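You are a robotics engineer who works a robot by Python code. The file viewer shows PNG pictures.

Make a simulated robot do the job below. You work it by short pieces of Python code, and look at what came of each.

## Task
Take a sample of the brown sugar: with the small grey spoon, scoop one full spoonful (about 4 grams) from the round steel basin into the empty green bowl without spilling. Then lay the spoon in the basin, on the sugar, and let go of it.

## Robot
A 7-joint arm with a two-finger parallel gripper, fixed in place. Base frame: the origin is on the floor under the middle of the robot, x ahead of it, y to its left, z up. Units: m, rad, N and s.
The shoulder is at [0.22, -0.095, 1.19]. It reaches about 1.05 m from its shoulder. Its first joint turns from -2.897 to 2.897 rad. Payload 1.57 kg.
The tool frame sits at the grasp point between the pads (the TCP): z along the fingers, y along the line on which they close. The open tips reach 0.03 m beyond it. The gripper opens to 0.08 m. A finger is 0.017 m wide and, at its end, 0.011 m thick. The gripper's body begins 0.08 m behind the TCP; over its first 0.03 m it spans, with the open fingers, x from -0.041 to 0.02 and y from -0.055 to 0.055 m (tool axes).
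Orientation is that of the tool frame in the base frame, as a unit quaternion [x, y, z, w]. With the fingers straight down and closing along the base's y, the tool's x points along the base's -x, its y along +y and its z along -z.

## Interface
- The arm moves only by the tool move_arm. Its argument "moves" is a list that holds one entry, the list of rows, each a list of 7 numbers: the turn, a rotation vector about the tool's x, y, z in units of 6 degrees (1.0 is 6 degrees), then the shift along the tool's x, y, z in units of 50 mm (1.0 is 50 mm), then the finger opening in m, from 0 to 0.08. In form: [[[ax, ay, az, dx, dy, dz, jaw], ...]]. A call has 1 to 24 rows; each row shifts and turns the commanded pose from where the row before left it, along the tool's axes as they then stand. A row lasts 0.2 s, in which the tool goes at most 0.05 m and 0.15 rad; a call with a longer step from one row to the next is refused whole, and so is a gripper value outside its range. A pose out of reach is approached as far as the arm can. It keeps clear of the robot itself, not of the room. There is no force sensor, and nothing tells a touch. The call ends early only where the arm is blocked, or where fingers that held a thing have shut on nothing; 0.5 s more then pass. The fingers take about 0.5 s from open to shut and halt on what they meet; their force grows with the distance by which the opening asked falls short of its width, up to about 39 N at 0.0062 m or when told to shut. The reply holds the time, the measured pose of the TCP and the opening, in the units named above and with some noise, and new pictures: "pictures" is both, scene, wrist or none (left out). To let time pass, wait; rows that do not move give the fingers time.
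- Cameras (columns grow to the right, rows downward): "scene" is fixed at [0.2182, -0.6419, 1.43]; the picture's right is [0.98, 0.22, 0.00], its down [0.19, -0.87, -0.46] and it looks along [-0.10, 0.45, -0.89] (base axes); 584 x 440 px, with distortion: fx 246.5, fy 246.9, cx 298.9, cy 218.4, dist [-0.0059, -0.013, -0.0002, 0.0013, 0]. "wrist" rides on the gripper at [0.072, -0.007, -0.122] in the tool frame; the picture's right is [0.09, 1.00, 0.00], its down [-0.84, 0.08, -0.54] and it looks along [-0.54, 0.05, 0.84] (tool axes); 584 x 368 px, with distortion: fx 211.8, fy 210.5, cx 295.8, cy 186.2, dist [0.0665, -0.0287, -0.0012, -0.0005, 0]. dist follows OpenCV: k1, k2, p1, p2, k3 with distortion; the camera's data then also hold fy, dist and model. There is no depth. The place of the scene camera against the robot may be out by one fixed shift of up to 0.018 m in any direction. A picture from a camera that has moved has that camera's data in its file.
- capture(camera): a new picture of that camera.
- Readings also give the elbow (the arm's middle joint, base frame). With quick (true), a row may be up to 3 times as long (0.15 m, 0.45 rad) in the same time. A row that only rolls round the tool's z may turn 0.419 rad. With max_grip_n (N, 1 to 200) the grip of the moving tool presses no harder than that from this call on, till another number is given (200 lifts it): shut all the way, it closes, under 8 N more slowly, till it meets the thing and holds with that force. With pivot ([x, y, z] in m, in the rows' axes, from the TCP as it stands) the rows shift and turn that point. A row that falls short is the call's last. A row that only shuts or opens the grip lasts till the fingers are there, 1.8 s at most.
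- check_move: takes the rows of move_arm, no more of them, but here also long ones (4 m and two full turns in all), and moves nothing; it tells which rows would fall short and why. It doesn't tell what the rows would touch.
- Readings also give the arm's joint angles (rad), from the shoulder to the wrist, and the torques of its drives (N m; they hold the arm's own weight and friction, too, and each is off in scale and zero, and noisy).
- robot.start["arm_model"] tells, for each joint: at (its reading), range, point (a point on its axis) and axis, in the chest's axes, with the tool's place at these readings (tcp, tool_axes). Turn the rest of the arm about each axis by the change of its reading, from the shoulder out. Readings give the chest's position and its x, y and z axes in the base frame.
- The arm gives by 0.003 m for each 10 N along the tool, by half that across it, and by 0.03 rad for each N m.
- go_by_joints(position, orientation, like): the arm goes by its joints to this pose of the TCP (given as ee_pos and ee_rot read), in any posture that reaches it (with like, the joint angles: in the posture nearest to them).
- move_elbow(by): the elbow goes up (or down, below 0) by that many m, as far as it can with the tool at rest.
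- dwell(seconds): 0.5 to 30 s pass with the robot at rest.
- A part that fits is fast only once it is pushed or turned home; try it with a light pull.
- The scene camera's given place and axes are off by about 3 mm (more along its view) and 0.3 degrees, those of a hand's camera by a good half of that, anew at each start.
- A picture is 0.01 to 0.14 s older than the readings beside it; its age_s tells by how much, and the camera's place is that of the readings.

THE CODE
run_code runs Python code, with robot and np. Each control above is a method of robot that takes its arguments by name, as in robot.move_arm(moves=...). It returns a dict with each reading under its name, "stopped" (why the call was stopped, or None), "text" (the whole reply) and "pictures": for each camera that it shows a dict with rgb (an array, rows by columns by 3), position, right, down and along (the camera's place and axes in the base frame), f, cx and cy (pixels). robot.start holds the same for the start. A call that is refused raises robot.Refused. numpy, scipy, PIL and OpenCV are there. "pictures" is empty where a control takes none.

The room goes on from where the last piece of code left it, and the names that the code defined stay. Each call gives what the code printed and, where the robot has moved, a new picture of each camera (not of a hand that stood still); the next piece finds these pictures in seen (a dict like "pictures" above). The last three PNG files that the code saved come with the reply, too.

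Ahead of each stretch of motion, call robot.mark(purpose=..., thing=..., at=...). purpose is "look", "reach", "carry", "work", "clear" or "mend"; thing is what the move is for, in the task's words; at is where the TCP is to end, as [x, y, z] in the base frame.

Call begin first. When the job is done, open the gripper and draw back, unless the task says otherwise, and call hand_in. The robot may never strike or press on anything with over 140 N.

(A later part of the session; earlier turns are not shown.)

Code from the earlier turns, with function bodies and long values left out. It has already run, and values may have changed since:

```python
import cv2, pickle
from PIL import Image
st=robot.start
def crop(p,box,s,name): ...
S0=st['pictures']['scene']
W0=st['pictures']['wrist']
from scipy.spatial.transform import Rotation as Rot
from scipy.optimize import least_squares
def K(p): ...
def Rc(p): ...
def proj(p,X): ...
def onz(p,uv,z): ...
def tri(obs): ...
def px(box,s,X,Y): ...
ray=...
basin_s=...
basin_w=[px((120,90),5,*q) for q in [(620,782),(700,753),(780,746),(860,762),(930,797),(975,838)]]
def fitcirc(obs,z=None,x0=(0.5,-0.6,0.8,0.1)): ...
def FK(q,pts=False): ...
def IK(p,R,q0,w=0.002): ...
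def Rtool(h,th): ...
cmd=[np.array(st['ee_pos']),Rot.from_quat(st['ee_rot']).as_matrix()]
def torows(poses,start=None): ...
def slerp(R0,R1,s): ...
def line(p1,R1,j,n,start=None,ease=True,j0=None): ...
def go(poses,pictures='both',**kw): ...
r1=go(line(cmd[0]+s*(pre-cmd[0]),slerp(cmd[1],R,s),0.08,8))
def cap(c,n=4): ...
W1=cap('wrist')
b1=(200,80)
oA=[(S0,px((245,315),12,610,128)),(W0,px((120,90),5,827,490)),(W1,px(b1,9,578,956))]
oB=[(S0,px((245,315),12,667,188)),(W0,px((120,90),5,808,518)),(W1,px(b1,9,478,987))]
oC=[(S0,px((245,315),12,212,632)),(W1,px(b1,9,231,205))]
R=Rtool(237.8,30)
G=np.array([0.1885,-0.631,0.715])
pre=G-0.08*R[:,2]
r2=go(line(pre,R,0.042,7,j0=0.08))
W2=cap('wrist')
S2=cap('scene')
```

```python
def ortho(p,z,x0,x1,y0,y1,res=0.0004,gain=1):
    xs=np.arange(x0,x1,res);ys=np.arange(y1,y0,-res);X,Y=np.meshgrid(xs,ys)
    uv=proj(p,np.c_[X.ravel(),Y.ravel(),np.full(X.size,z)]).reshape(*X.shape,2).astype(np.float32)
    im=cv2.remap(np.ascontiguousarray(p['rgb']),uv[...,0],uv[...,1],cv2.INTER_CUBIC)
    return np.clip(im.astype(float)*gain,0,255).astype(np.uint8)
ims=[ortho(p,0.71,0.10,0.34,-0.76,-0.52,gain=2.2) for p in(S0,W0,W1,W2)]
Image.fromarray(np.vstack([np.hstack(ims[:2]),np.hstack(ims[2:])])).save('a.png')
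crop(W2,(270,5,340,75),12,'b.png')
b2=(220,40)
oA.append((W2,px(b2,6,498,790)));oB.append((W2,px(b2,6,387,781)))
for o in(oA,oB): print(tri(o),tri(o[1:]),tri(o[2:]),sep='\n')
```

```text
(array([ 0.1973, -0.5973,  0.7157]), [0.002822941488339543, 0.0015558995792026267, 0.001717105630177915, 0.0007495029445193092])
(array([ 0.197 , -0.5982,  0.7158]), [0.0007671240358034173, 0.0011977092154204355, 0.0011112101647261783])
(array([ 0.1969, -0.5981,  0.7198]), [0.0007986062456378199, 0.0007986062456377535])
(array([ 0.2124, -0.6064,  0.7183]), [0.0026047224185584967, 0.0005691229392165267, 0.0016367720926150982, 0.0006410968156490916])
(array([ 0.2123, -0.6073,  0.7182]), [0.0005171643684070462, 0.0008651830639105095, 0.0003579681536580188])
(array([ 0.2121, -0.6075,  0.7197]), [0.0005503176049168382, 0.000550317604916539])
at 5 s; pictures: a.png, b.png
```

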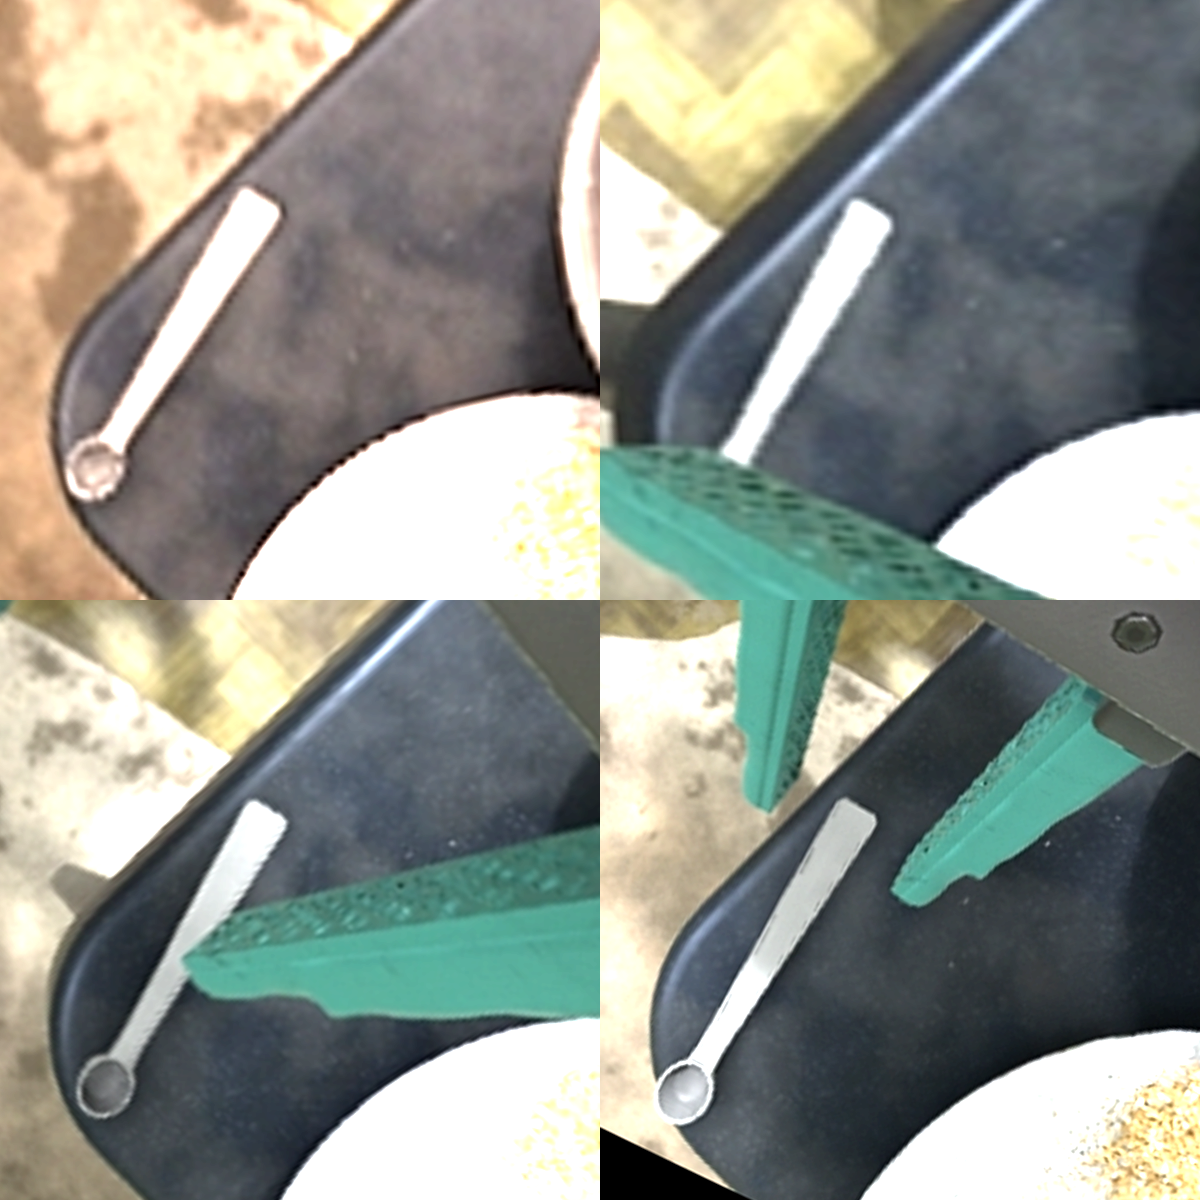

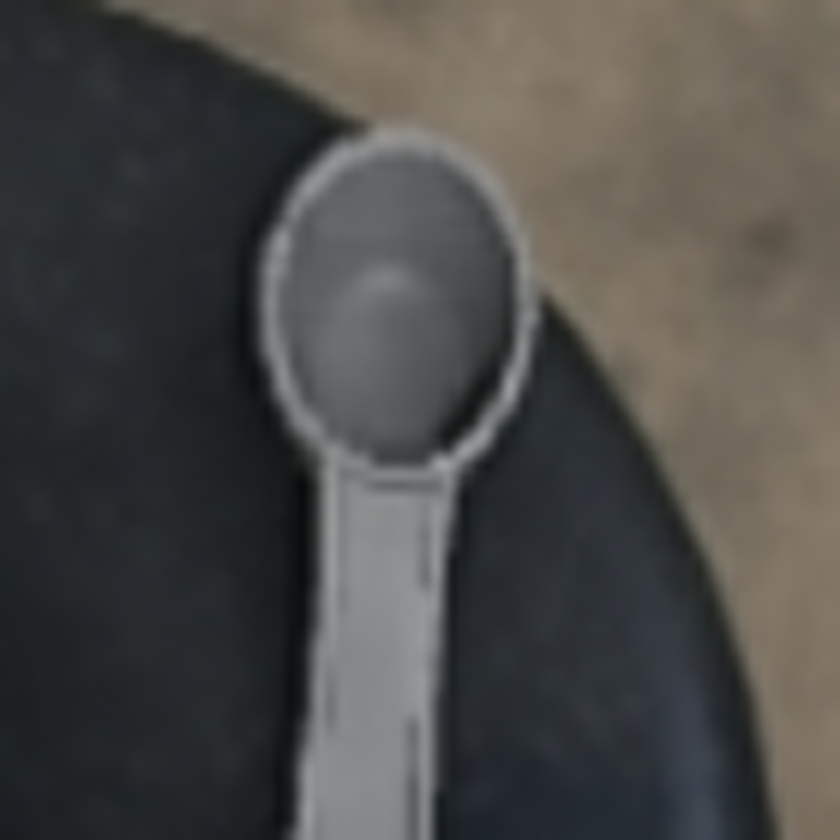

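```python
def fromortho(p,X,Y,z=0.71,x0=0.10,y1=-0.52,res=0.0004): return tuple(proj(p,[x0+X*res,y1-Y*res,z])[0])
oC=oC[:2]+[(W2,px((270,5),12,398,306))]
sp1=[(S0,fromortho(S0,447,238)),(W0,fromortho(W0,448,247)),(W1,fromortho(W1,452,243)),(W2,fromortho(W2,447,243))]
print(tri(sp1),tri(sp1[1:]),tri(oC),tri(oC[1:]),sep='\n')
# patch matches in ortho views
def gray(im): 
    g=np.log(cv2.cvtColor(im,cv2.COLOR_RGB2GRAY).astype(np.float32)+8);return g
def patchmatch(ps,z,pts,half,srch,res,thr=0.8,hp=None):
    out=[]
    for x,y in pts:
        def o(p,h):
            g=gray(ortho(p,z,x-h,x+h+res/2,y-h-res/2,y+h,res));return g
        u=proj(ps[0],[x,y,z])[0]
        if not(10<u[0]<574 and 10<u[1]<ps[0]['rgb'].shape[0]-10):continue
        n=int(round(srch/res))
        def H(g): return g if hp is None else cv2.GaussianBlur(g,(0,0),1.0)-cv2.GaussianBlur(g,(0,0),hp)
        T=H(o(ps[0],half+srch))[n:-n,n:-n];obs=[(ps[0],tuple(u))]
        for p in ps[1:]:
            m=cv2.matchTemplate(H(o(p,half+srch)),T,cv2.TM_CCOEFF_NORMED);_,v,_,(i,j)=cv2.minMaxLoc(m)
            if v>thr and 0<i<m.shape[1]-1 and 0<j<m.shape[0]-1:
                di=0.5*(m[j,i-1]-m[j,i+1])/(m[j,i-1]-2*v+m[j,i+1]);dj=0.5*(m[j-1,i]-m[j+1,i])/(m[j-1,i]-2*v+m[j+1,i])
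                obs.append((p,tuple(proj(p,[x+(i+di-n)*res,y-(j+dj-n)*res,z])[0])))
        if len(obs)>1: out.append(obs)
    return out
fl=patchmatch([S0,W0,W1,W2],0.0,[(x,y) for x in np.arange(-0.7,0.25,0.1) for y in np.arange(-1.1,-0.2,0.1)],0.08,0.04,0.004,0.8,hp=8)
fl=[o for o in fl if len(o)>2 and abs(tri(o)[0][2])<0.05 and max(tri(o)[1])<0.012]
print(len(fl))
for o in fl: print(len(o),tri(o)[0],np.array(tri(o)[1]))
tb=patchmatch([W2,S0,W0,W1],0.712,[(0.19,-0.69),(0.18,-0.71),(0.2,-0.675),(0.215,-0.665),(0.235,-0.66),(0.255,-0.655),(0.28,-0.64),(0.225,-0.585),(0.24,-0.57)],0.012,0.006,0.001,0.7,hp=6)
for o in tb: print('t',len(o),tri(o)[0],np.array(tri(o)[1]))
```

```text
(array([ 0.2785, -0.617 ,  0.7121]), [0.0017679689673837289, 0.0018638136180951686, 0.0009804562385971245, 0.00032660130766101834])
(array([ 0.279 , -0.6177,  0.711 ]), [0.0012051023885879721, 0.001170533321676203, 0.0007527621712611297])
(array([ 0.1397, -0.7068,  0.7288]), [0.0009721198702435476, 0.001099422234203234, 0.0004347800295638807])
(array([ 0.1394, -0.7084,  0.7264]), [0.0002471355588964867, 0.0002471355588961879])
23
3 [-0.515  -0.4006 -0.0304] [0.0057 0.0043 0.0018]
3 [-0.5173 -0.2977 -0.0343] [0.0057 0.0034 0.0032]
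3 [-0.4108 -0.5037 -0.028 ] [0.0065 0.0046 0.0019]
3 [-0.4136 -0.4002 -0.033 ] [0.0058 0.0041 0.0021]
3 [-0.4166 -0.2963 -0.0388] [0.0054 0.0035 0.003 ]
3 [-0.3005 -0.7049 -0.0107] [0.0055 0.0028 0.0028]
3 [-0.3035 -0.6049 -0.0167] [0.0059 0.0035 0.0024]
3 [-0.3063 -0.5037 -0.0215] [0.0059 0.0039 0.0022]
3 [-0.3101 -0.4005 -0.0309] [0.0057 0.004  0.0023]
3 [-0.3129 -0.2959 -0.0365] [0.0045 0.0035 0.0023]
3 [-0.197  -0.7037  0.0023] [0.0044 0.0028 0.002 ]
3 [-0.2002 -0.6047 -0.0084] [0.0054 0.0033 0.0021]
3 [-0.2042 -0.5038 -0.0202] [0.0059 0.0038 0.0022]
3 [-0.2084 -0.4001 -0.0323] [0.0055 0.0038 0.0024]
3 [-0.2102 -0.2954 -0.037 ] [0.0042 0.0035 0.0021]
3 [-0.0954 -0.8018  0.0175] [0.0038 0.0028 0.0029]
3 [-0.0981 -0.7045  0.0049] [0.0048 0.0031 0.0031]
3 [-0.0989 -0.6054  0.0007] [0.0054 0.0031 0.0032]
4 [-0.1004 -0.5054 -0.0102] [0.0066 0.0031 0.0024 0.0013]
4 [-0.1012 -0.4047 -0.0117] [0.0067 0.0033 0.0022 0.0014]
3 [-0.1024 -0.3019 -0.0179] [0.0062 0.0038 0.0024]
3 [-0.     -0.5053 -0.0055] [0.0059 0.0033 0.003 ]
3 [ 0.2014 -0.3006 -0.0192] [0.0053 0.0033 0.0026]
t 3 [ 0.1905 -0.6879  0.7168] [0.0001 0.002  0.0018]
t 3 [ 0.1809 -0.7062  0.7197] [0.0003 0.0011 0.0013]
t 3 [ 0.2005 -0.6734  0.716 ] [0.0003 0.0017 0.0015]
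t 3 [ 0.2152 -0.6632  0.7159] [0.0006 0.0019 0.0013]
t 3 [ 0.2349 -0.6582  0.7158] [0.0008 0.0019 0.0012]
t 3 [ 0.2545 -0.6536  0.7154] [0.0006 0.0018 0.0012]
t 3 [ 0.2793 -0.6388  0.7153] [0.0007 0.0018 0.0011]
at 5 s; pictures: none, as the robot has not moved
```

```python
def corr(p,v):
    q=dict(p);Rm=Rc(p);R2=Rm@Rot.from_rotvec(v[3:6]).as_matrix()
    q['position']=np.array(p['position'])+Rm@v[:3];q['right'],q['down'],q['along']=R2.T;return q
def isS(p): return p['rgb'].shape[0]==440
def tool(r): return np.array(r['ee_pos']),Rot.from_quat(r['ee_rot']).as_matrix()
p2,R2=tool(r2);p0,R0=tool(st)
# finger tip marks: (picture, tool pose, point in tool, pixel, sigma)
known=[(W2,p2+R2@[0.006,-0.021,0.03],px(b2,6,289,641),1.5),(W2,p2+R2@[0.006,0.021,0.03],px(b2,6,624,671),1.5),
       (S2,p2+R2@[0.003,0.0255,0.03],px((245,280),9,372,395),0.7),(S2,p2+R2@[0.003,-0.0255,0.03],px((245,280),9,511,553),0.7),
       (S0,p0+R0@[-0.005,0.0445,0.03],px((90,210),8,820,395),0.8),(S0,p0+R0@[-0.005,-0.0445,0.03],px((90,210),8,640,808),0.8)]
for p,X,u,s in known: print(proj(p,X)[0]-u)
def BA(groups,known,zprior):
    X0=np.array([tri(o)[0] for o in groups])
    def f(v):
        cache={}
        def C(p):
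            if id(p) not in cache: cache[id(p)]=corr(p,v[:6] if isS(p) else v[6:12])
            return cache[id(p)]
        X=v[13:].reshape(-1,3);res=[v[:3]/0.009,v[3:6]/0.004,v[6:9]/0.0015,v[9:12]/0.0025]
        for o,x,zp in zip(groups,X,zprior):
            for p,u in o: res.append((proj(C(p),x)[0]-u)/0.4)
            if zp=='f': res.append([x[2]/0.003])
            if zp=='t': res.append([(x[2]-v[12])/0.0003])
        for p,x,u,s in known: res.append((proj(C(p),x)[0]-u)/s)
        return np.concatenate(res)
    r=least_squares(f,np.r_[np.zeros(12),0.713,X0.ravel()],x_scale=0.003,loss='soft_l1',max_nfev=15)
    cov=np.linalg.inv(r.jac.T@r.jac);return r.x,np.sqrt(np.diag(cov)),r.fun
groups=[oA,oB,oC,sp1]+tb+fl[::2];zp=[None]*3+['t']*(1+len(tb))+['f']*len(fl[::2])
v,sd,res=BA(groups,known,zp)
print(v[:6],v[6:12],v[12],sd[12]);print(v[13:25].reshape(-1,3),sd[13:25]);print(res.std(),res[-12:])
```

```text
[1.9908 2.2944]
[0.9526 1.9505]
[ 0.6137 -0.2299]
[-0.3293 -1.879 ]
[-1.7883  0.7309]
[-0.8278 -1.187 ]
[-0.0016 -0.0012  0.0015 -0.0021 -0.0017 -0.0031] [ 0.0004  0.0016 -0.0004  0.001   0.005   0.0016] 0.7176657908838079 0.0012207754299465665
[[ 0.1961 -0.5955  0.7184]
 [ 0.2114 -0.605   0.7206]
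 [ 0.1387 -0.706   0.7275]
 [ 0.2759 -0.6149  0.7176]] [0.0006 0.0007 0.0019 0.0007 0.0007 0.0019 0.0007 0.0008 0.0015 0.0008 0.0007 0.0013]
0.8787767558873867 [ 0.2192  0.3156 -0.5526  0.0779  1.8754 -0.1711  0.5123 -2.4025 -1.1257  0.8176 -0.0496 -1.4646]
at 5 s; pictures: none, as the robot has not moved
```

```python
VS,VW=v[:6].copy(),v[6:12].copy()
E=np.array([0.2040,-0.6008,0.7195]);Cc=np.array([0.1388,-0.7065,0.728])
f=(Cc-E)*[1,1,0];f/=np.linalg.norm(f);hd=np.degrees(np.arctan2(f[1],f[0]))%360;print(hd)
Rg=Rtool(hd,35)
corner=E+0.038*f;corner[2]=0.7178
tg=corner-Rg@[-0.0073,0,0.03];print(tg)
off=np.array(r2['ee_pos'])-cmd[0]
robot.mark(purpose='reach',thing='small grey spoon',at=[float(x) for x in tg])
r3=go(line(tg-off*[1,1,0.5],Rg,0.034,6,j0=0.042))
p3,R3=tool(r3);print('corner',p3+R3@[-0.0073,0,0.03],corner)
W3=cap('wrist');S3=cap('scene')
crop(W3,(220,10,380,210),6,'a.png')
crop(S3,(245,280,345,390),9,'b.png')
```

```text
238.33204962561362
[ 0.1899 -0.6236  0.7466]
time_s: 6.1
ee_pos: [0.1923, -0.623, 0.7489]
ee_rot: [-0.465, 0.833, -0.146, -0.263]
finger_gap: 0.0347
joint angles: [0.974, 1.302, -0.532, 2.068, 0.19, -0.588, -1.951]
joint torques: [0.65, -26.65, -6.26, -0.26, -0.01, -0.12, -0.02]
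elbow: [0.4436, -0.462, 1.2732]
joints allow a turn about the tool's z of: [6.283, -2.793]
chest position: [0.2205, -0.0016, 1.1892]
chest axes: [[1.0, 0.0, -0.0007], [0.0, 1.0, 0.0014], [0.0007, -0.0014, 1.0]]
stopped None err [-0.0001  0.001   0.0031] [ 0.0007  0.0012 -0.0002]
corner [ 0.1864 -0.6325  0.7201] [ 0.1841 -0.6331  0.7178]
at 6 s; pictures: scene, wrist, a.png, b.png
```

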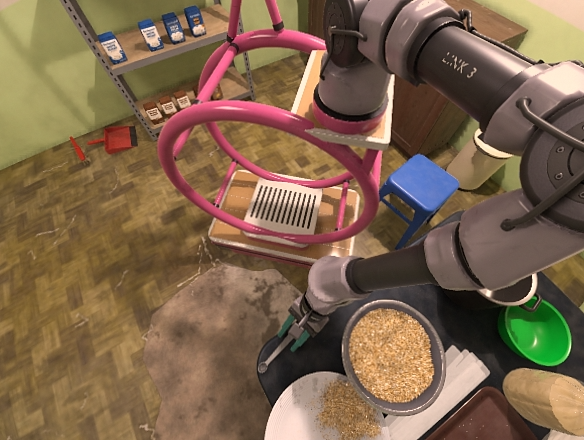

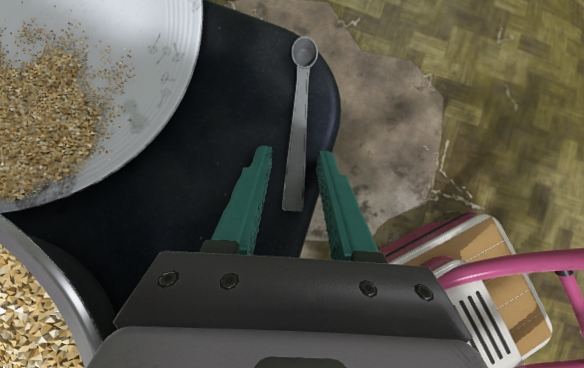

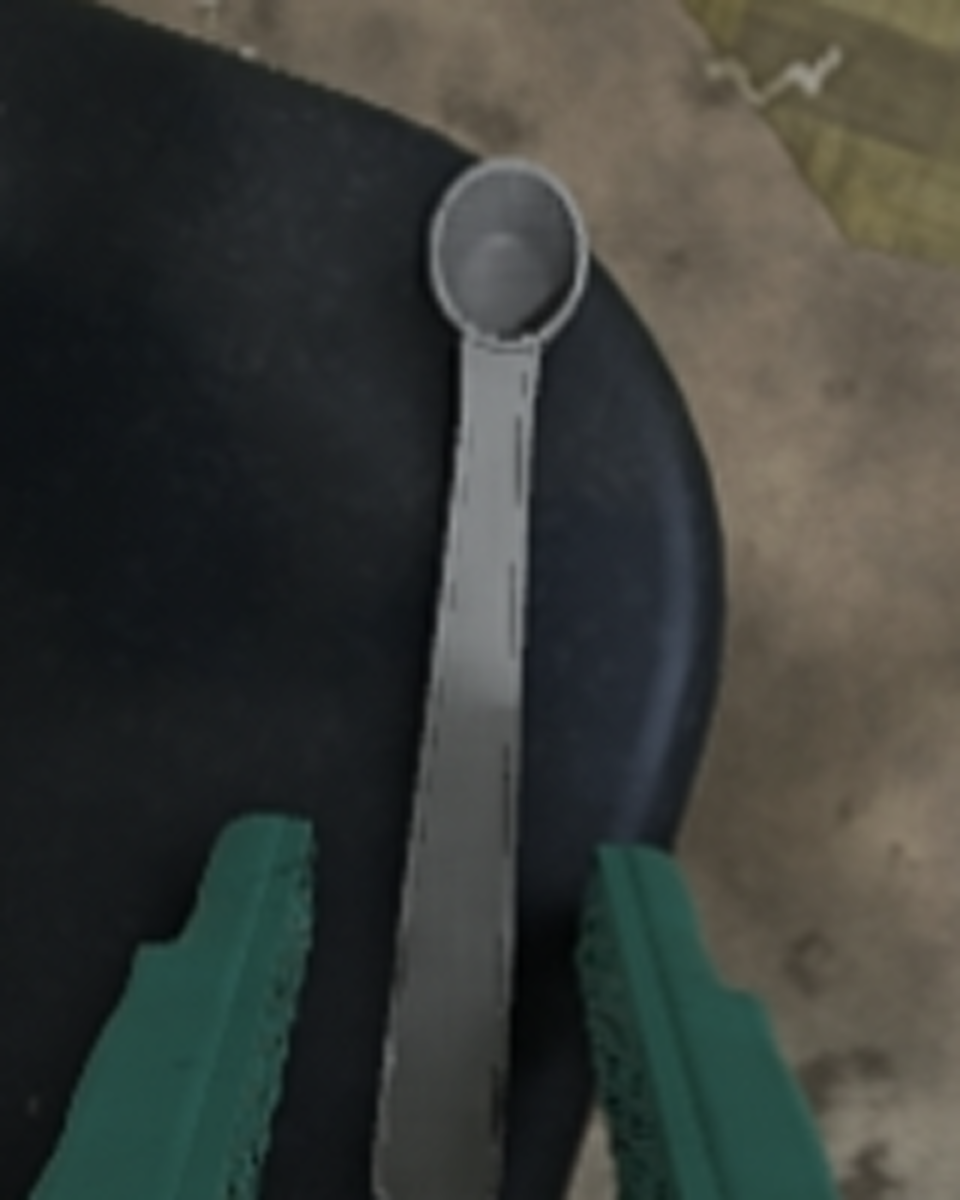

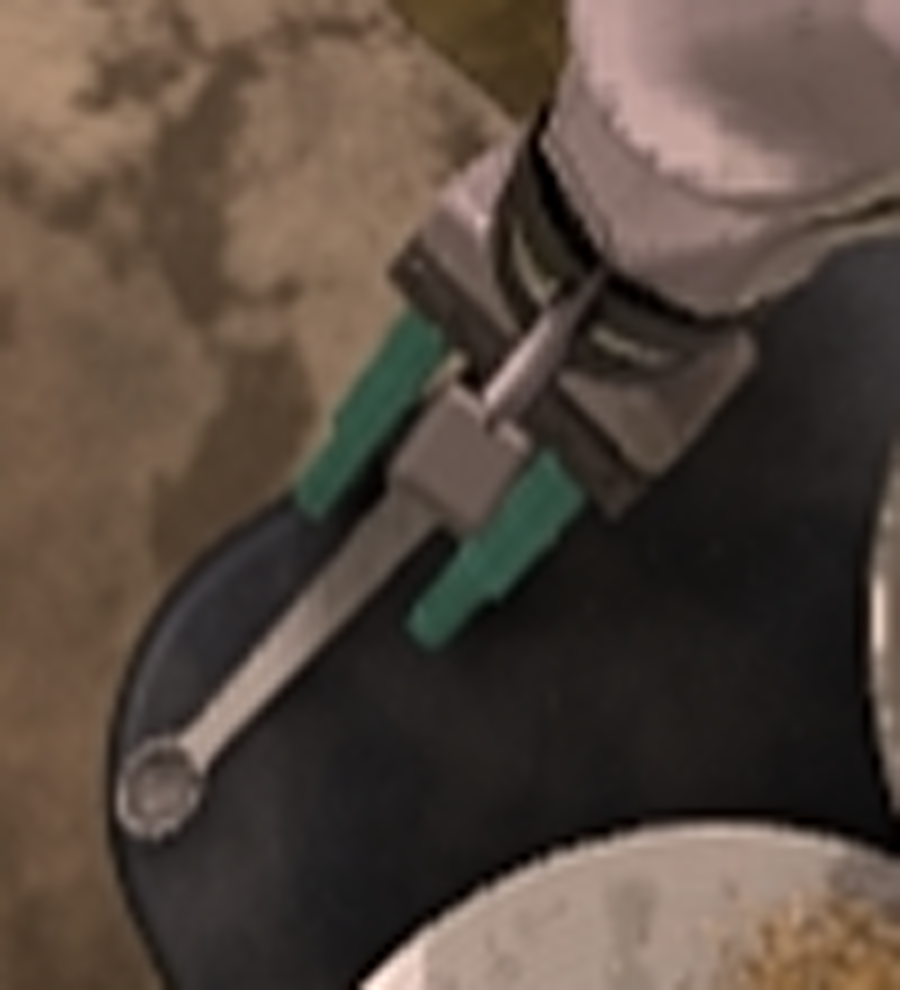

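```python
ims=[ortho(corr(p,VS if isS(p) else VW),0.717,0.10,0.34,-0.76,-0.52,gain=2.2) for p in(S3,W1,W2,W3)]
Image.fromarray(np.vstack([np.hstack(ims[:2]),np.hstack(ims[2:])])).save('a.png')
crop(np.clip(W3['rgb']*2.5,0,255),(250,130,350,225),10,'b.png')
tb3=patchmatch([W3,W2,S3,W0,W1],0.716,[(0.19,-0.69),(0.18,-0.71),(0.2,-0.678),(0.22,-0.672),(0.24,-0.668)],0.010,0.006,0.0007,0.65,hp=6)
for o in tb3: print('t',len(o),tri(o)[0],np.array(tri(o)[1]))
oC3=oC+[(W3,px((220,10),6,510,257))]
sp2=[(S0,fromortho(S0,352,356)),(W2,px(b2,6,66,545)),(W3,None)]
fl3=patchmatch([W3,W2,S0,W0,W1],0.0,[(x,y) for x in np.arange(-0.6,0.25,0.13) for y in np.arange(-1.0,-0.2,0.13)],0.07,0.04,0.004,0.8,hp=8)
fl3=[o for o in fl3 if len(o)>2 and abs(tri(o)[0][2])<0.05 and max(tri(o)[1])<0.012];print(len(fl3))
groups=[oA,oB,oC3,sp1]+tb[3:]+tb3+fl[::3]+fl3[:8];zp=[None]*3+['t']*(1+len(tb[3:])+len(tb3))+['f']*(len(fl[::3])+len(fl3[:8]))
v,sd,res=BA(groups,known,zp)
print(v[:6],v[6:12],v[12],sd[12]);print(v[13:25].reshape(-1,3),sd[13:25]);print(res.std(),res[-12:])
```

```text
t 4 [ 0.1897 -0.6891  0.7163] [0.0008 0.0001 0.0024 0.0018]
t 3 [ 0.1801 -0.7091  0.7168] [0.0004 0.0005 0.0001]
t 4 [ 0.1996 -0.6776  0.7151] [0.0008 0.0004 0.0019 0.0011]
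t 2 [ 0.2192 -0.6692  0.7237] [0.0004 0.0004]
t 4 [ 0.2394 -0.6671  0.7164] [0.0009 0.0007 0.0021 0.0011]
18
[-0.0021 -0.001   0.0009 -0.0033 -0.0008 -0.003 ] [0.0006 0.0009 0.0001 0.0011 0.0015 0.0024] 0.7159902361940196 0.0012940673298860491
[[ 0.1963 -0.5965  0.7168]
 [ 0.2116 -0.606   0.7191]
 [ 0.1387 -0.707   0.7272]
 [ 0.2765 -0.6161  0.7159]] [0.0007 0.0007 0.002  0.0007 0.0007 0.0019 0.0006 0.0009 0.0014 0.0009 0.0008 0.0013]
1.683582782577807 [ 0.5487  0.9058 -0.1062  0.6163  1.8768 -0.9739  0.4941 -3.2719 -0.9128  0.2167  0.2778 -2.178 ]
at 6 s; pictures: a.png, b.png
```

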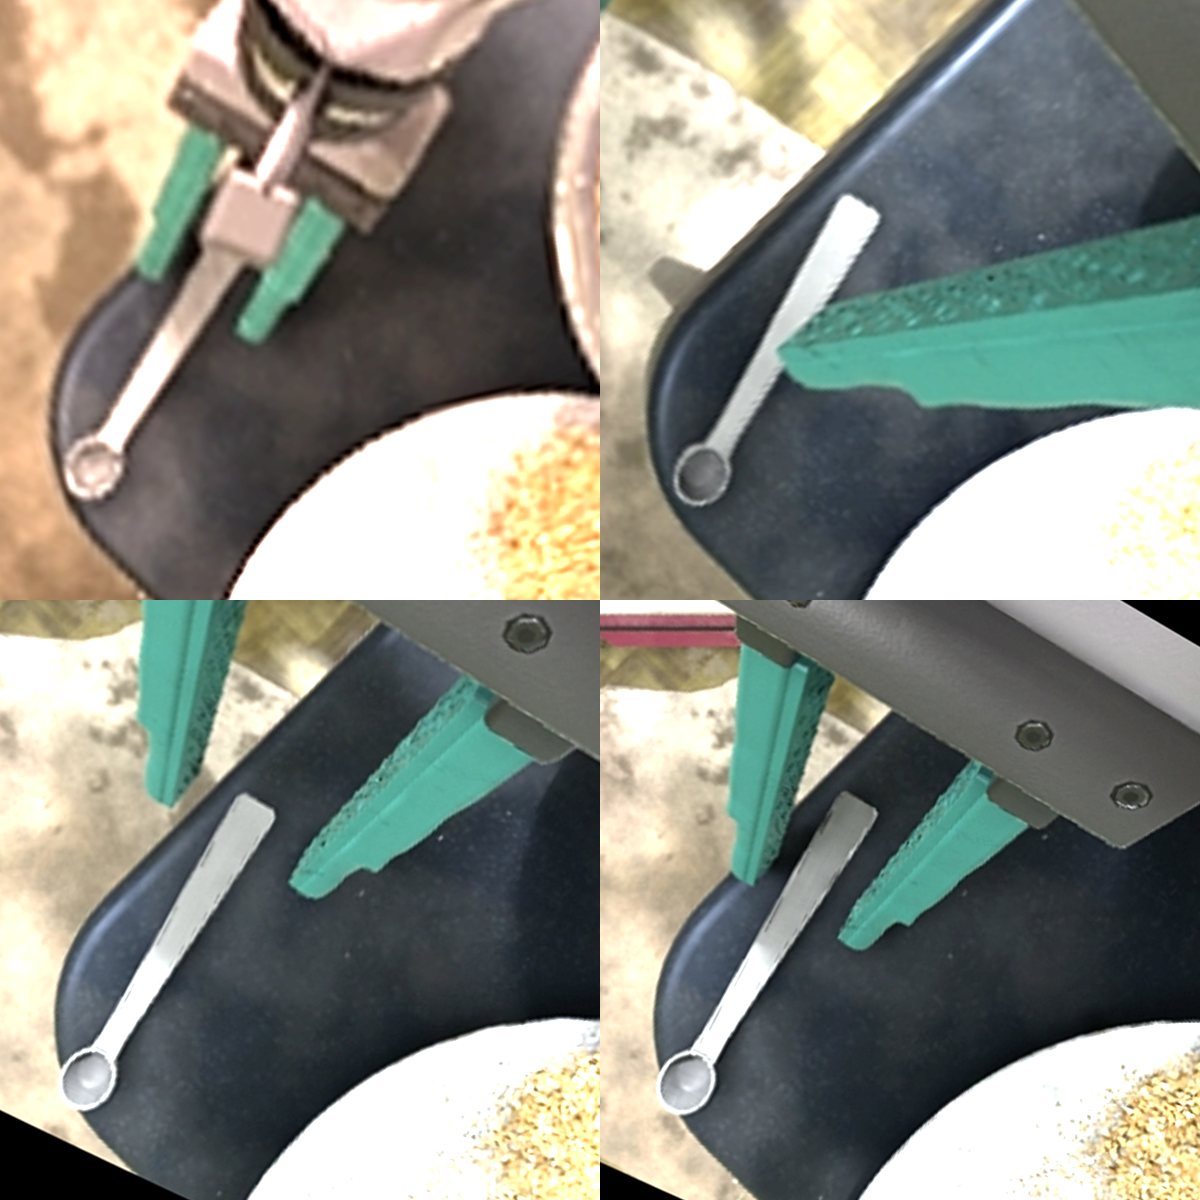

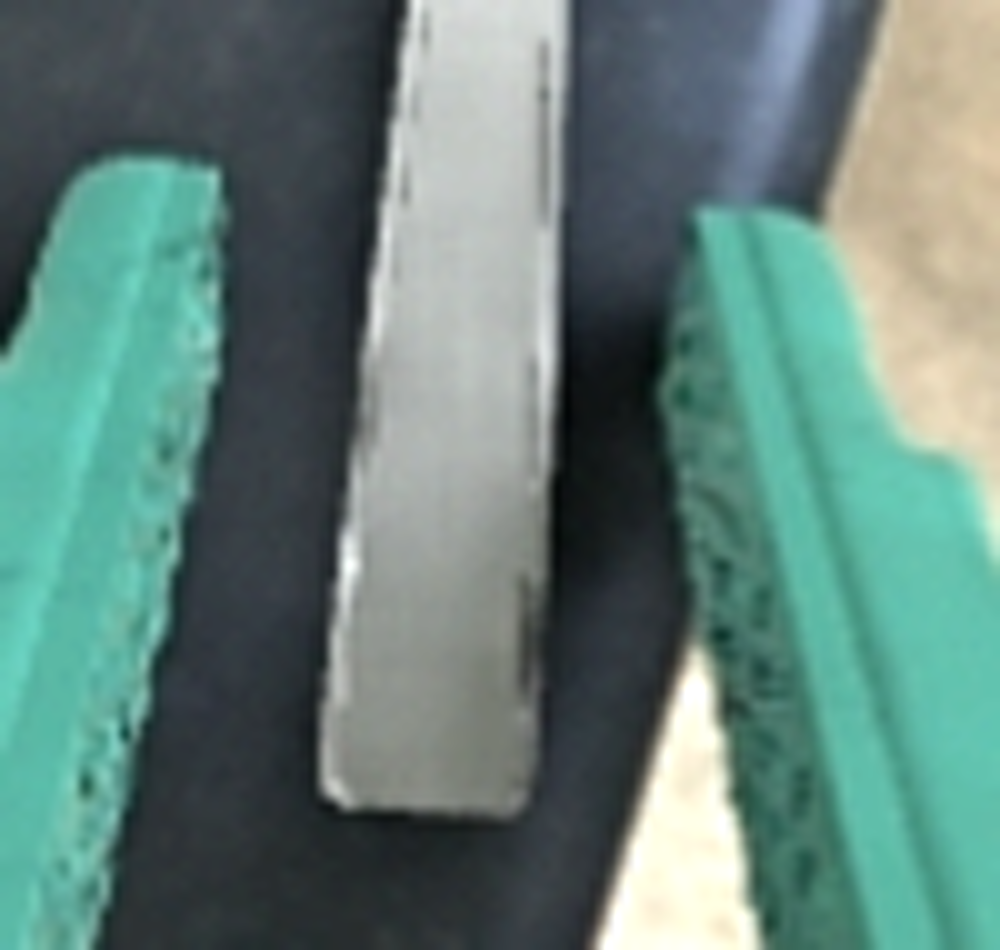

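```python
VS,VW=(VS+v[:6])/2,(VW+v[6:12])/2
r4=go(line(cmd[0]+[0,0,-0.0035]+0.0015*f,Rg,0.024,2),pictures='wrist')
p4,R4=tool(r4);print('corner',p4+R4@[-0.008,0,0.03])
W4=cap('wrist')
crop(np.clip(W4['rgb']*2.5,0,255),(250,130,350,225),10,'b.png')
```

```text
time_s: 6.8
ee_pos: [0.1924, -0.6234, 0.7488]
ee_rot: [-0.466, 0.832, -0.147, -0.262]
finger_gap: 0.0242
joint angles: [0.976, 1.3, -0.531, 2.066, 0.187, -0.586, -1.951]
joint torques: [1.71, -21.45, -5.39, -0.71, 0.03, 0.08, 0.13]
elbow: [0.4407, -0.4612, 1.2723]
joints allow a turn about the tool's z of: [6.283, -2.793]
chest position: [0.2216, -0.0018, 1.1896]
chest axes: [[1.0, 0.0001, -0.0008], [-0.0001, 1.0, 0.001], [0.0008, -0.001, 1.0]]
stopped None err [0.0008 0.0019 0.0065] [ 0.0002 -0.0006  0.0032]
corner [ 0.1869 -0.6325  0.7196]
at 7 s; pictures: scene, wrist, b.png
```

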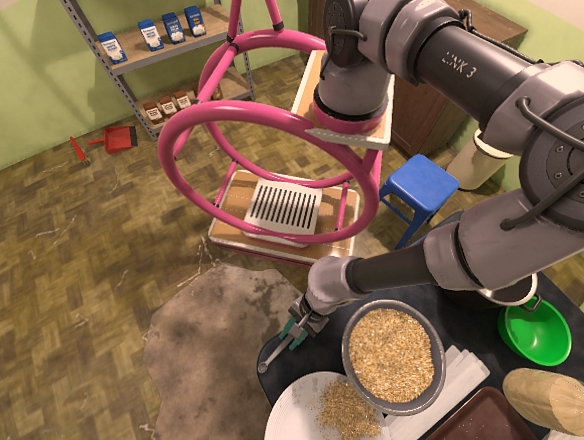

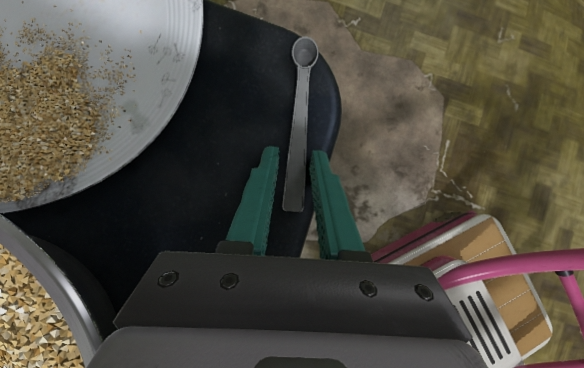

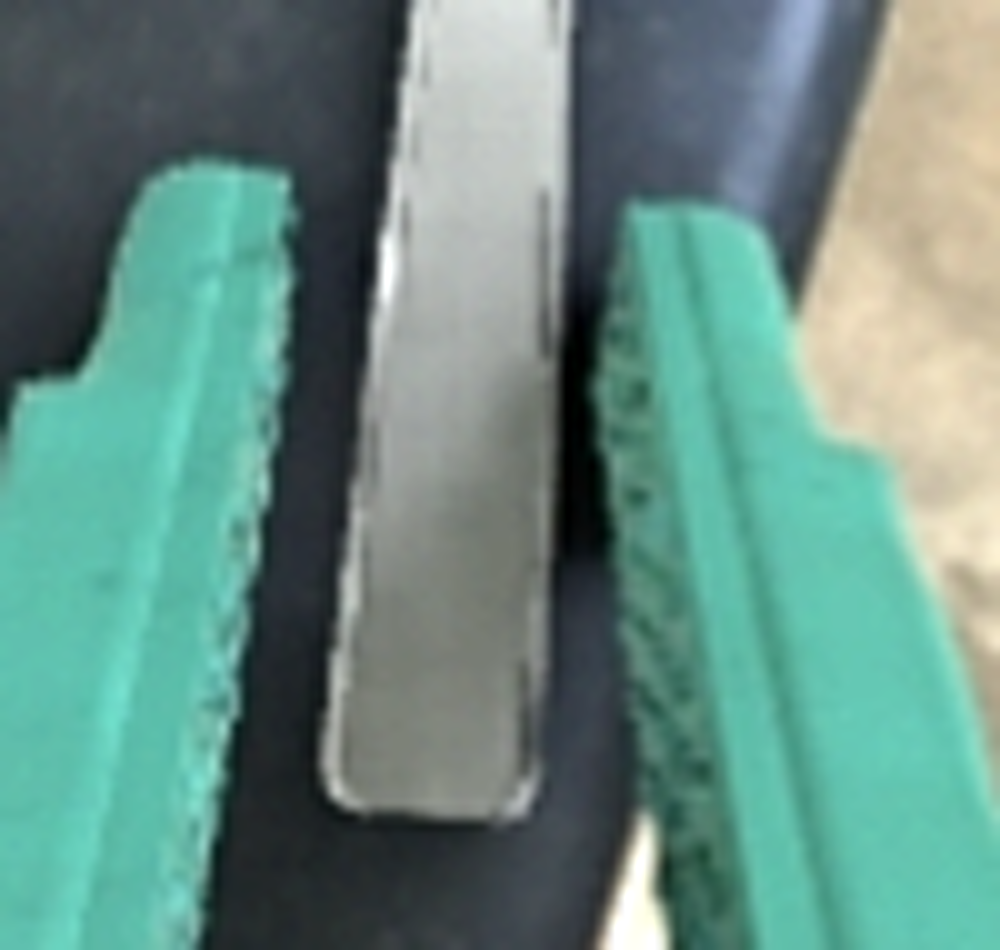

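```python
r5=go([(cmd[0]+[0.0003,0.0008,0.005],Rg,0.024)],pictures='none')
if r5['ee_pos'][2]<0.7503:
    r5=go([(cmd[0],Rg,0.0)],pictures='none',max_grip_n=39)
W5=cap('wrist')
crop(np.clip(W5['rgb']*2.0,0,255),(230,20,370,225),5,'b.png')
```

```text
time_s: 7.5
ee_pos: [0.1911, -0.6244, 0.7491]
ee_rot: [-0.466, 0.832, -0.147, -0.262]
finger_gap: 0.0235
joint angles: [0.977, 1.3, -0.531, 2.068, 0.183, -0.586, -1.95]
joint torques: [0.37, -25.41, -7.01, 0.29, 0.44, 0.02, 0.16]
elbow: [0.4442, -0.4615, 1.2705]
joints allow a turn about the tool's z of: [6.283, -2.793]
chest position: [0.2205, -0.0027, 1.1895]
chest axes: [[1.0, 0.0, -0.0008], [0.0, 1.0, 0.0016], [0.0008, -0.0016, 1.0]]
stopped None err [-0.0008  0.0001  0.0018] [ 0.0002 -0.0006  0.0032]
time_s: 8.2
ee_pos: [0.1904, -0.6251, 0.75]
ee_rot: [-0.466, 0.832, -0.147, -0.262]
finger_gap: 0.0139
joint angles: [0.977, 1.3, -0.532, 2.068, 0.183, -0.588, -1.95]
joint torques: [-0.76, -26.64, -6.36, 0.3, 0.06, 0.0, 0.03]
elbow: [0.4416, -0.4643, 1.2707]
joints allow a turn about the tool's z of: [6.283, -2.793]
chest position: [0.2205, -0.0027, 1.1895]
chest axes: [[1.0, 0.0, -0.0008], [0.0, 1.0, 0.0016], [0.0008, -0.0016, 1.0]]
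stopped None err [-0.0015 -0.0006  0.0027] [ 0.0002 -0.0006  0.0032]
at 8 s; pictures: scene, wrist, b.png
```

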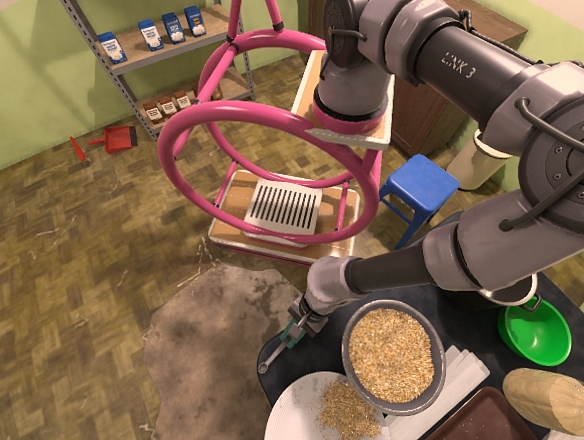

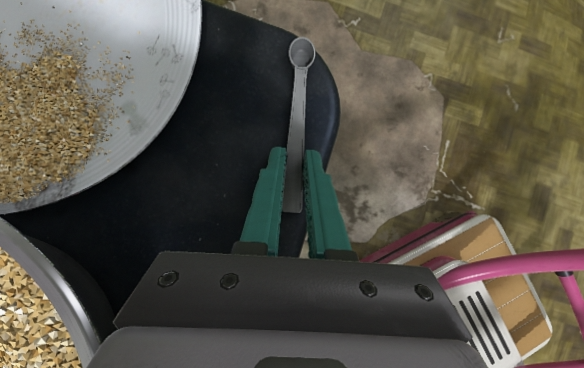

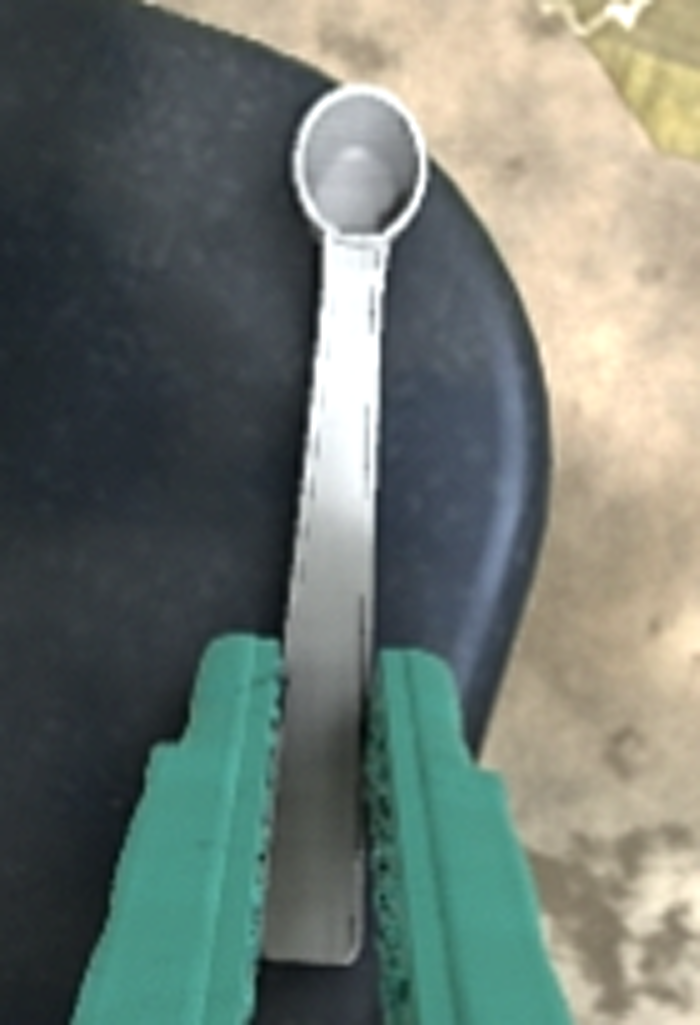

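```python
def C_(p): return corr(p,VS if isS(p) else VW)
cS0,cW0,cW1,cW2,cW3,cS3,cW5=[C_(p) for p in(S0,W0,W1,W2,W3,S3,W5)]
ims=[ortho(p,0.77,0.29,0.59,-0.76,-0.46,res=0.0005) for p in(cS3,cW1,cW2,cW3)]
ims=[i[:600,:600] for i in ims]
Image.fromarray(np.vstack([np.hstack(ims[:2]),np.hstack(ims[2:])])).save('a.png')
def sweep(pa,pb,x,y,h=0.012,zs=np.arange(0.73,0.80,0.001),res=0.001,bl=1.0):
    sc=[]
    for z in zs:
        a=cv2.GaussianBlur(gray(ortho(pa,z,x-h,x+h,y-h,y+h,res)),(0,0),bl);b_=cv2.GaussianBlur(gray(ortho(pb,z,x-h,x+h,y-h,y+h,res)),(0,0),bl)
        sc.append(np.corrcoef(a.ravel(),b_.ravel())[0,1])
    i=np.nanargmax(sc);return round(zs[i],4),round(sc[i],2)
for x,y in[(0.355,-0.61),(0.37,-0.64),(0.38,-0.61),(0.375,-0.58),(0.40,-0.66),(0.41,-0.62),(0.41,-0.58),(0.44,-0.63),(0.44,-0.59),(0.47,-0.6),(0.47,-0.57)]:
    try: print(x,y,sweep(cW2,cS3,x,y,bl=2),sweep(cW2,cW3,x,y))
    except Exception as e: print(x,y,sweep(cW2,cS3,x,y,bl=2))
```

```text
0.355 -0.61 (np.float64(0.76), np.float64(0.39)) (np.float64(0.766), np.float64(0.87))
numpy/lib/_function_base_impl.py:3065: RuntimeWarning: invalid value encountered in divide
  c /= stddev[:, None]
numpy/lib/_function_base_impl.py:3066: RuntimeWarning: invalid value encountered in divide
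  c /= stddev[None, :]
0.37 -0.64 (np.float64(0.753), np.float64(0.64)) (np.float64(0.73), np.float64(0.5))
0.38 -0.61 (np.float64(0.754), np.float64(0.51)) (np.float64(0.8), np.float64(0.48))
0.375 -0.58 (np.float64(0.788), np.float64(0.3)) (np.float64(0.741), np.float64(0.44))
0.4 -0.66 (np.float64(0.758), np.float64(0.51)) (np.float64(0.738), np.float64(0.15))
0.41 -0.62 (np.float64(0.765), np.float64(0.57)) (np.float64(0.786), np.float64(0.63))
0.41 -0.58 (np.float64(0.754), np.float64(0.52)) (np.float64(0.778), np.float64(0.26))
0.44 -0.63 (np.float64(0.75), np.float64(0.35)) (np.float64(0.769), np.float64(0.18))
0.44 -0.59 (np.float64(0.763), np.float64(0.47)) (np.float64(0.77), np.float64(0.5))
0.47 -0.6 (np.float64(0.739), np.float64(0.23)) (np.float64(0.755), np.float64(0.52))
0.47 -0.57 (np.float64(0.732), np.float64(0.42)) (np.float64(0.78), np.float64(0.38))
at 8 s; pictures: a.png
```

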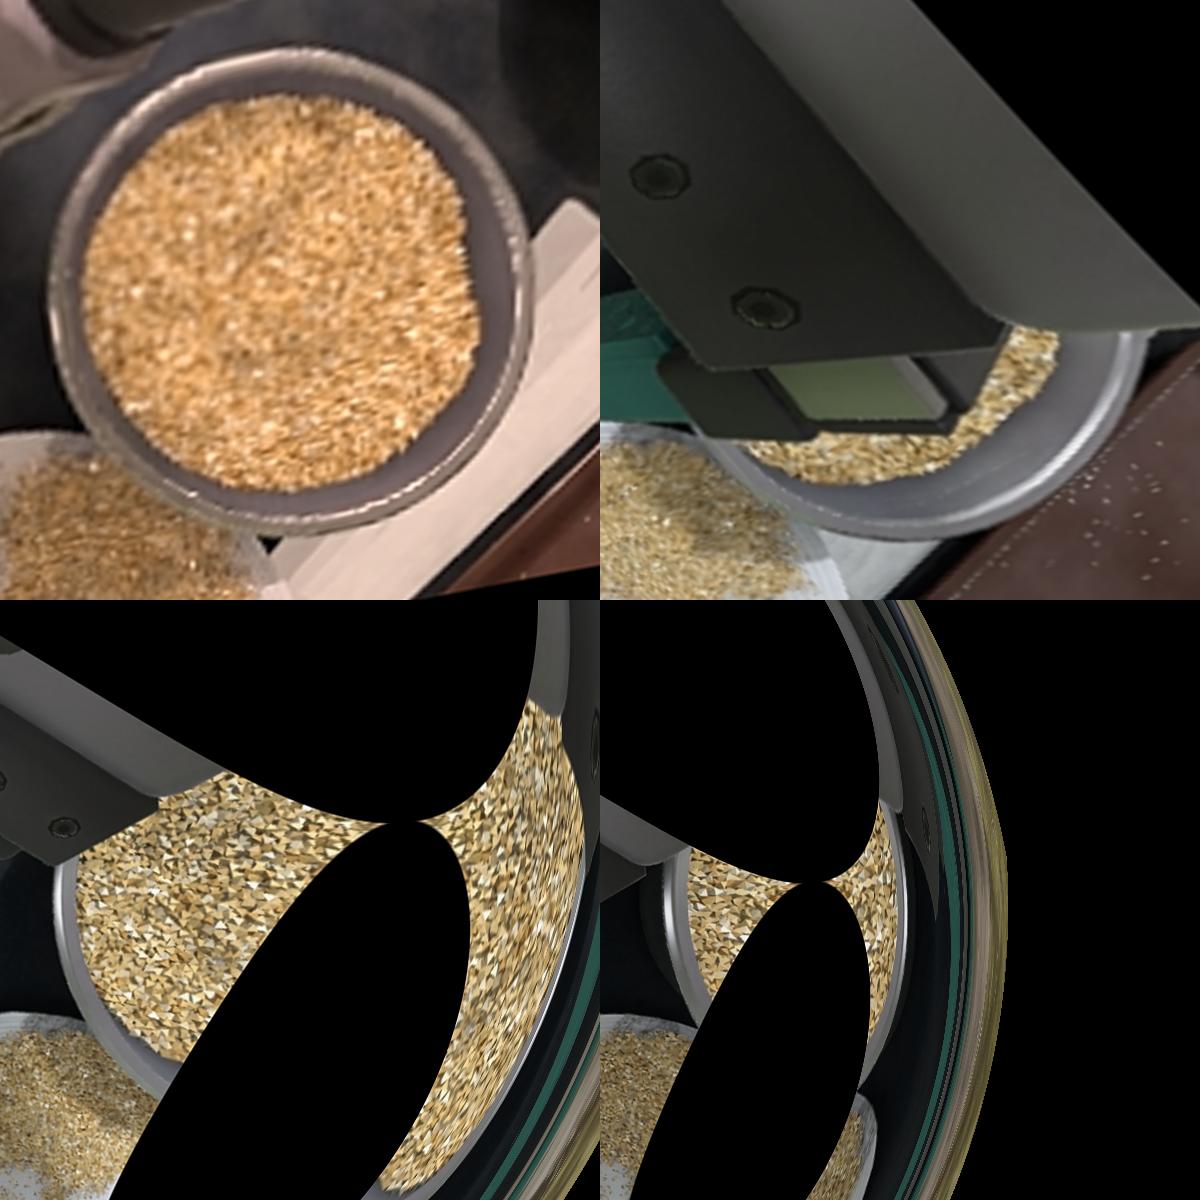

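```python
from scipy.ndimage import map_coordinates
def ridge(p,c,a=0.011,b_=0.0095):
    g=p['rgb'].astype(float).mean(2);out=[];l=np.cross([0,0,1],f)
    for t in np.radians(np.arange(-140,141,10)):
        ss=np.linspace(0.72,1.25,40);P=c+ss[:,None]*(a*np.cos(t)*f+b_*np.sin(t)*l);uv=proj(p,P)
        val=map_coordinates(g,[uv[:,1],uv[:,0]],order=3);i=val.argmax()
        if 1<i<38: out.append(uv[i])
    return out
cups=[(cW1,oC[1][1]),(cW2,oC[2][1]),(cW3,oC3[3][1])]
RP=[(p,onz(p,u,0.729),ridge(p,onz(p,u,0.729))) for p,u in cups]
l=np.cross([0,0,1],f)
def ff(v):
    Rr=Rot.from_rotvec(-l*v[2]+f*v[3]).as_matrix();ff_,ll,n=Rr@f,Rr@l,Rr@[0,0,1];res=[]
    for k,(p,c,us) in enumerate(RP):
        c=c+[v[4+2*k],v[5+2*k],0]
        for u in us:
            o,d=ray(p,u);X=o+d*((c-o)@n)/(d@n)-c
            res.append((np.hypot(X@ff_/v[0],X@ll/v[1])-1)*10)
    return res
r=least_squares(ff,[0.011,0.0095,0,0]+[0]*6,x_scale=[.001,.001,.1,.1]+[.001]*6,loss='soft_l1',f_scale=0.2)
print(r.x,np.degrees(r.x[2:4]),np.degrees(np.sqrt(np.diag(np.linalg.inv(r.jac.T@r.jac)))[2:4]*r.fun.std()),r.fun.std())
p5,R5=tool(r5)
cw=onz(cW5,px((230,20),5,361,167),0.7305);ew=onz(cW5,px((230,20),5,307,963),0.722)
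pc=cW5['position']-R5@(R3.T@(cW3['position']-p3));print(pc,p5)
Ct=R5.T@(cw-pc);Et=R5.T@(ew-pc);print(cw,ew,Ct,Et)
bw=[(cW2,tuple(proj(cW2,[0.29+X*0.0005,-0.46-(Y-600)*0.0005,0.77])[0])) for X,Y in[(54,900),(68,980),(108,1050)]]+[(cW1,tuple(proj(cW1,[0.29+(X-600)*0.0005,-0.46-Y*0.0005,0.77])[0])) for X,Y in[(900,541),(1000,520),(1100,440),(1145,350)]]
print(fitcirc([(cS0,u) for u in basin_s]+[(cW0,u) for u in basin_w]+bw))
```

```text
[ 0.0113  0.0095  0.0368 -0.0126  0.0004 -0.0001 -0.0001  0.0001 -0.0001 -0.0005] [ 2.1088 -0.7195] [0.8267 0.5129] 0.12831139556097085
[ 0.1906 -0.6241  0.7467] [ 0.1904 -0.6251  0.75  ]
[ 0.141  -0.7046  0.7305] [ 0.2036 -0.6006  0.722 ] [0.0682 0.0003 0.0675] [-0.0361  0.0012  0.0049]
(array([ 0.4332, -0.6071,  0.7757,  0.1204]), np.float64(0.0019401974632957397))
at 8 s; pictures: none, as the robot has not moved
```

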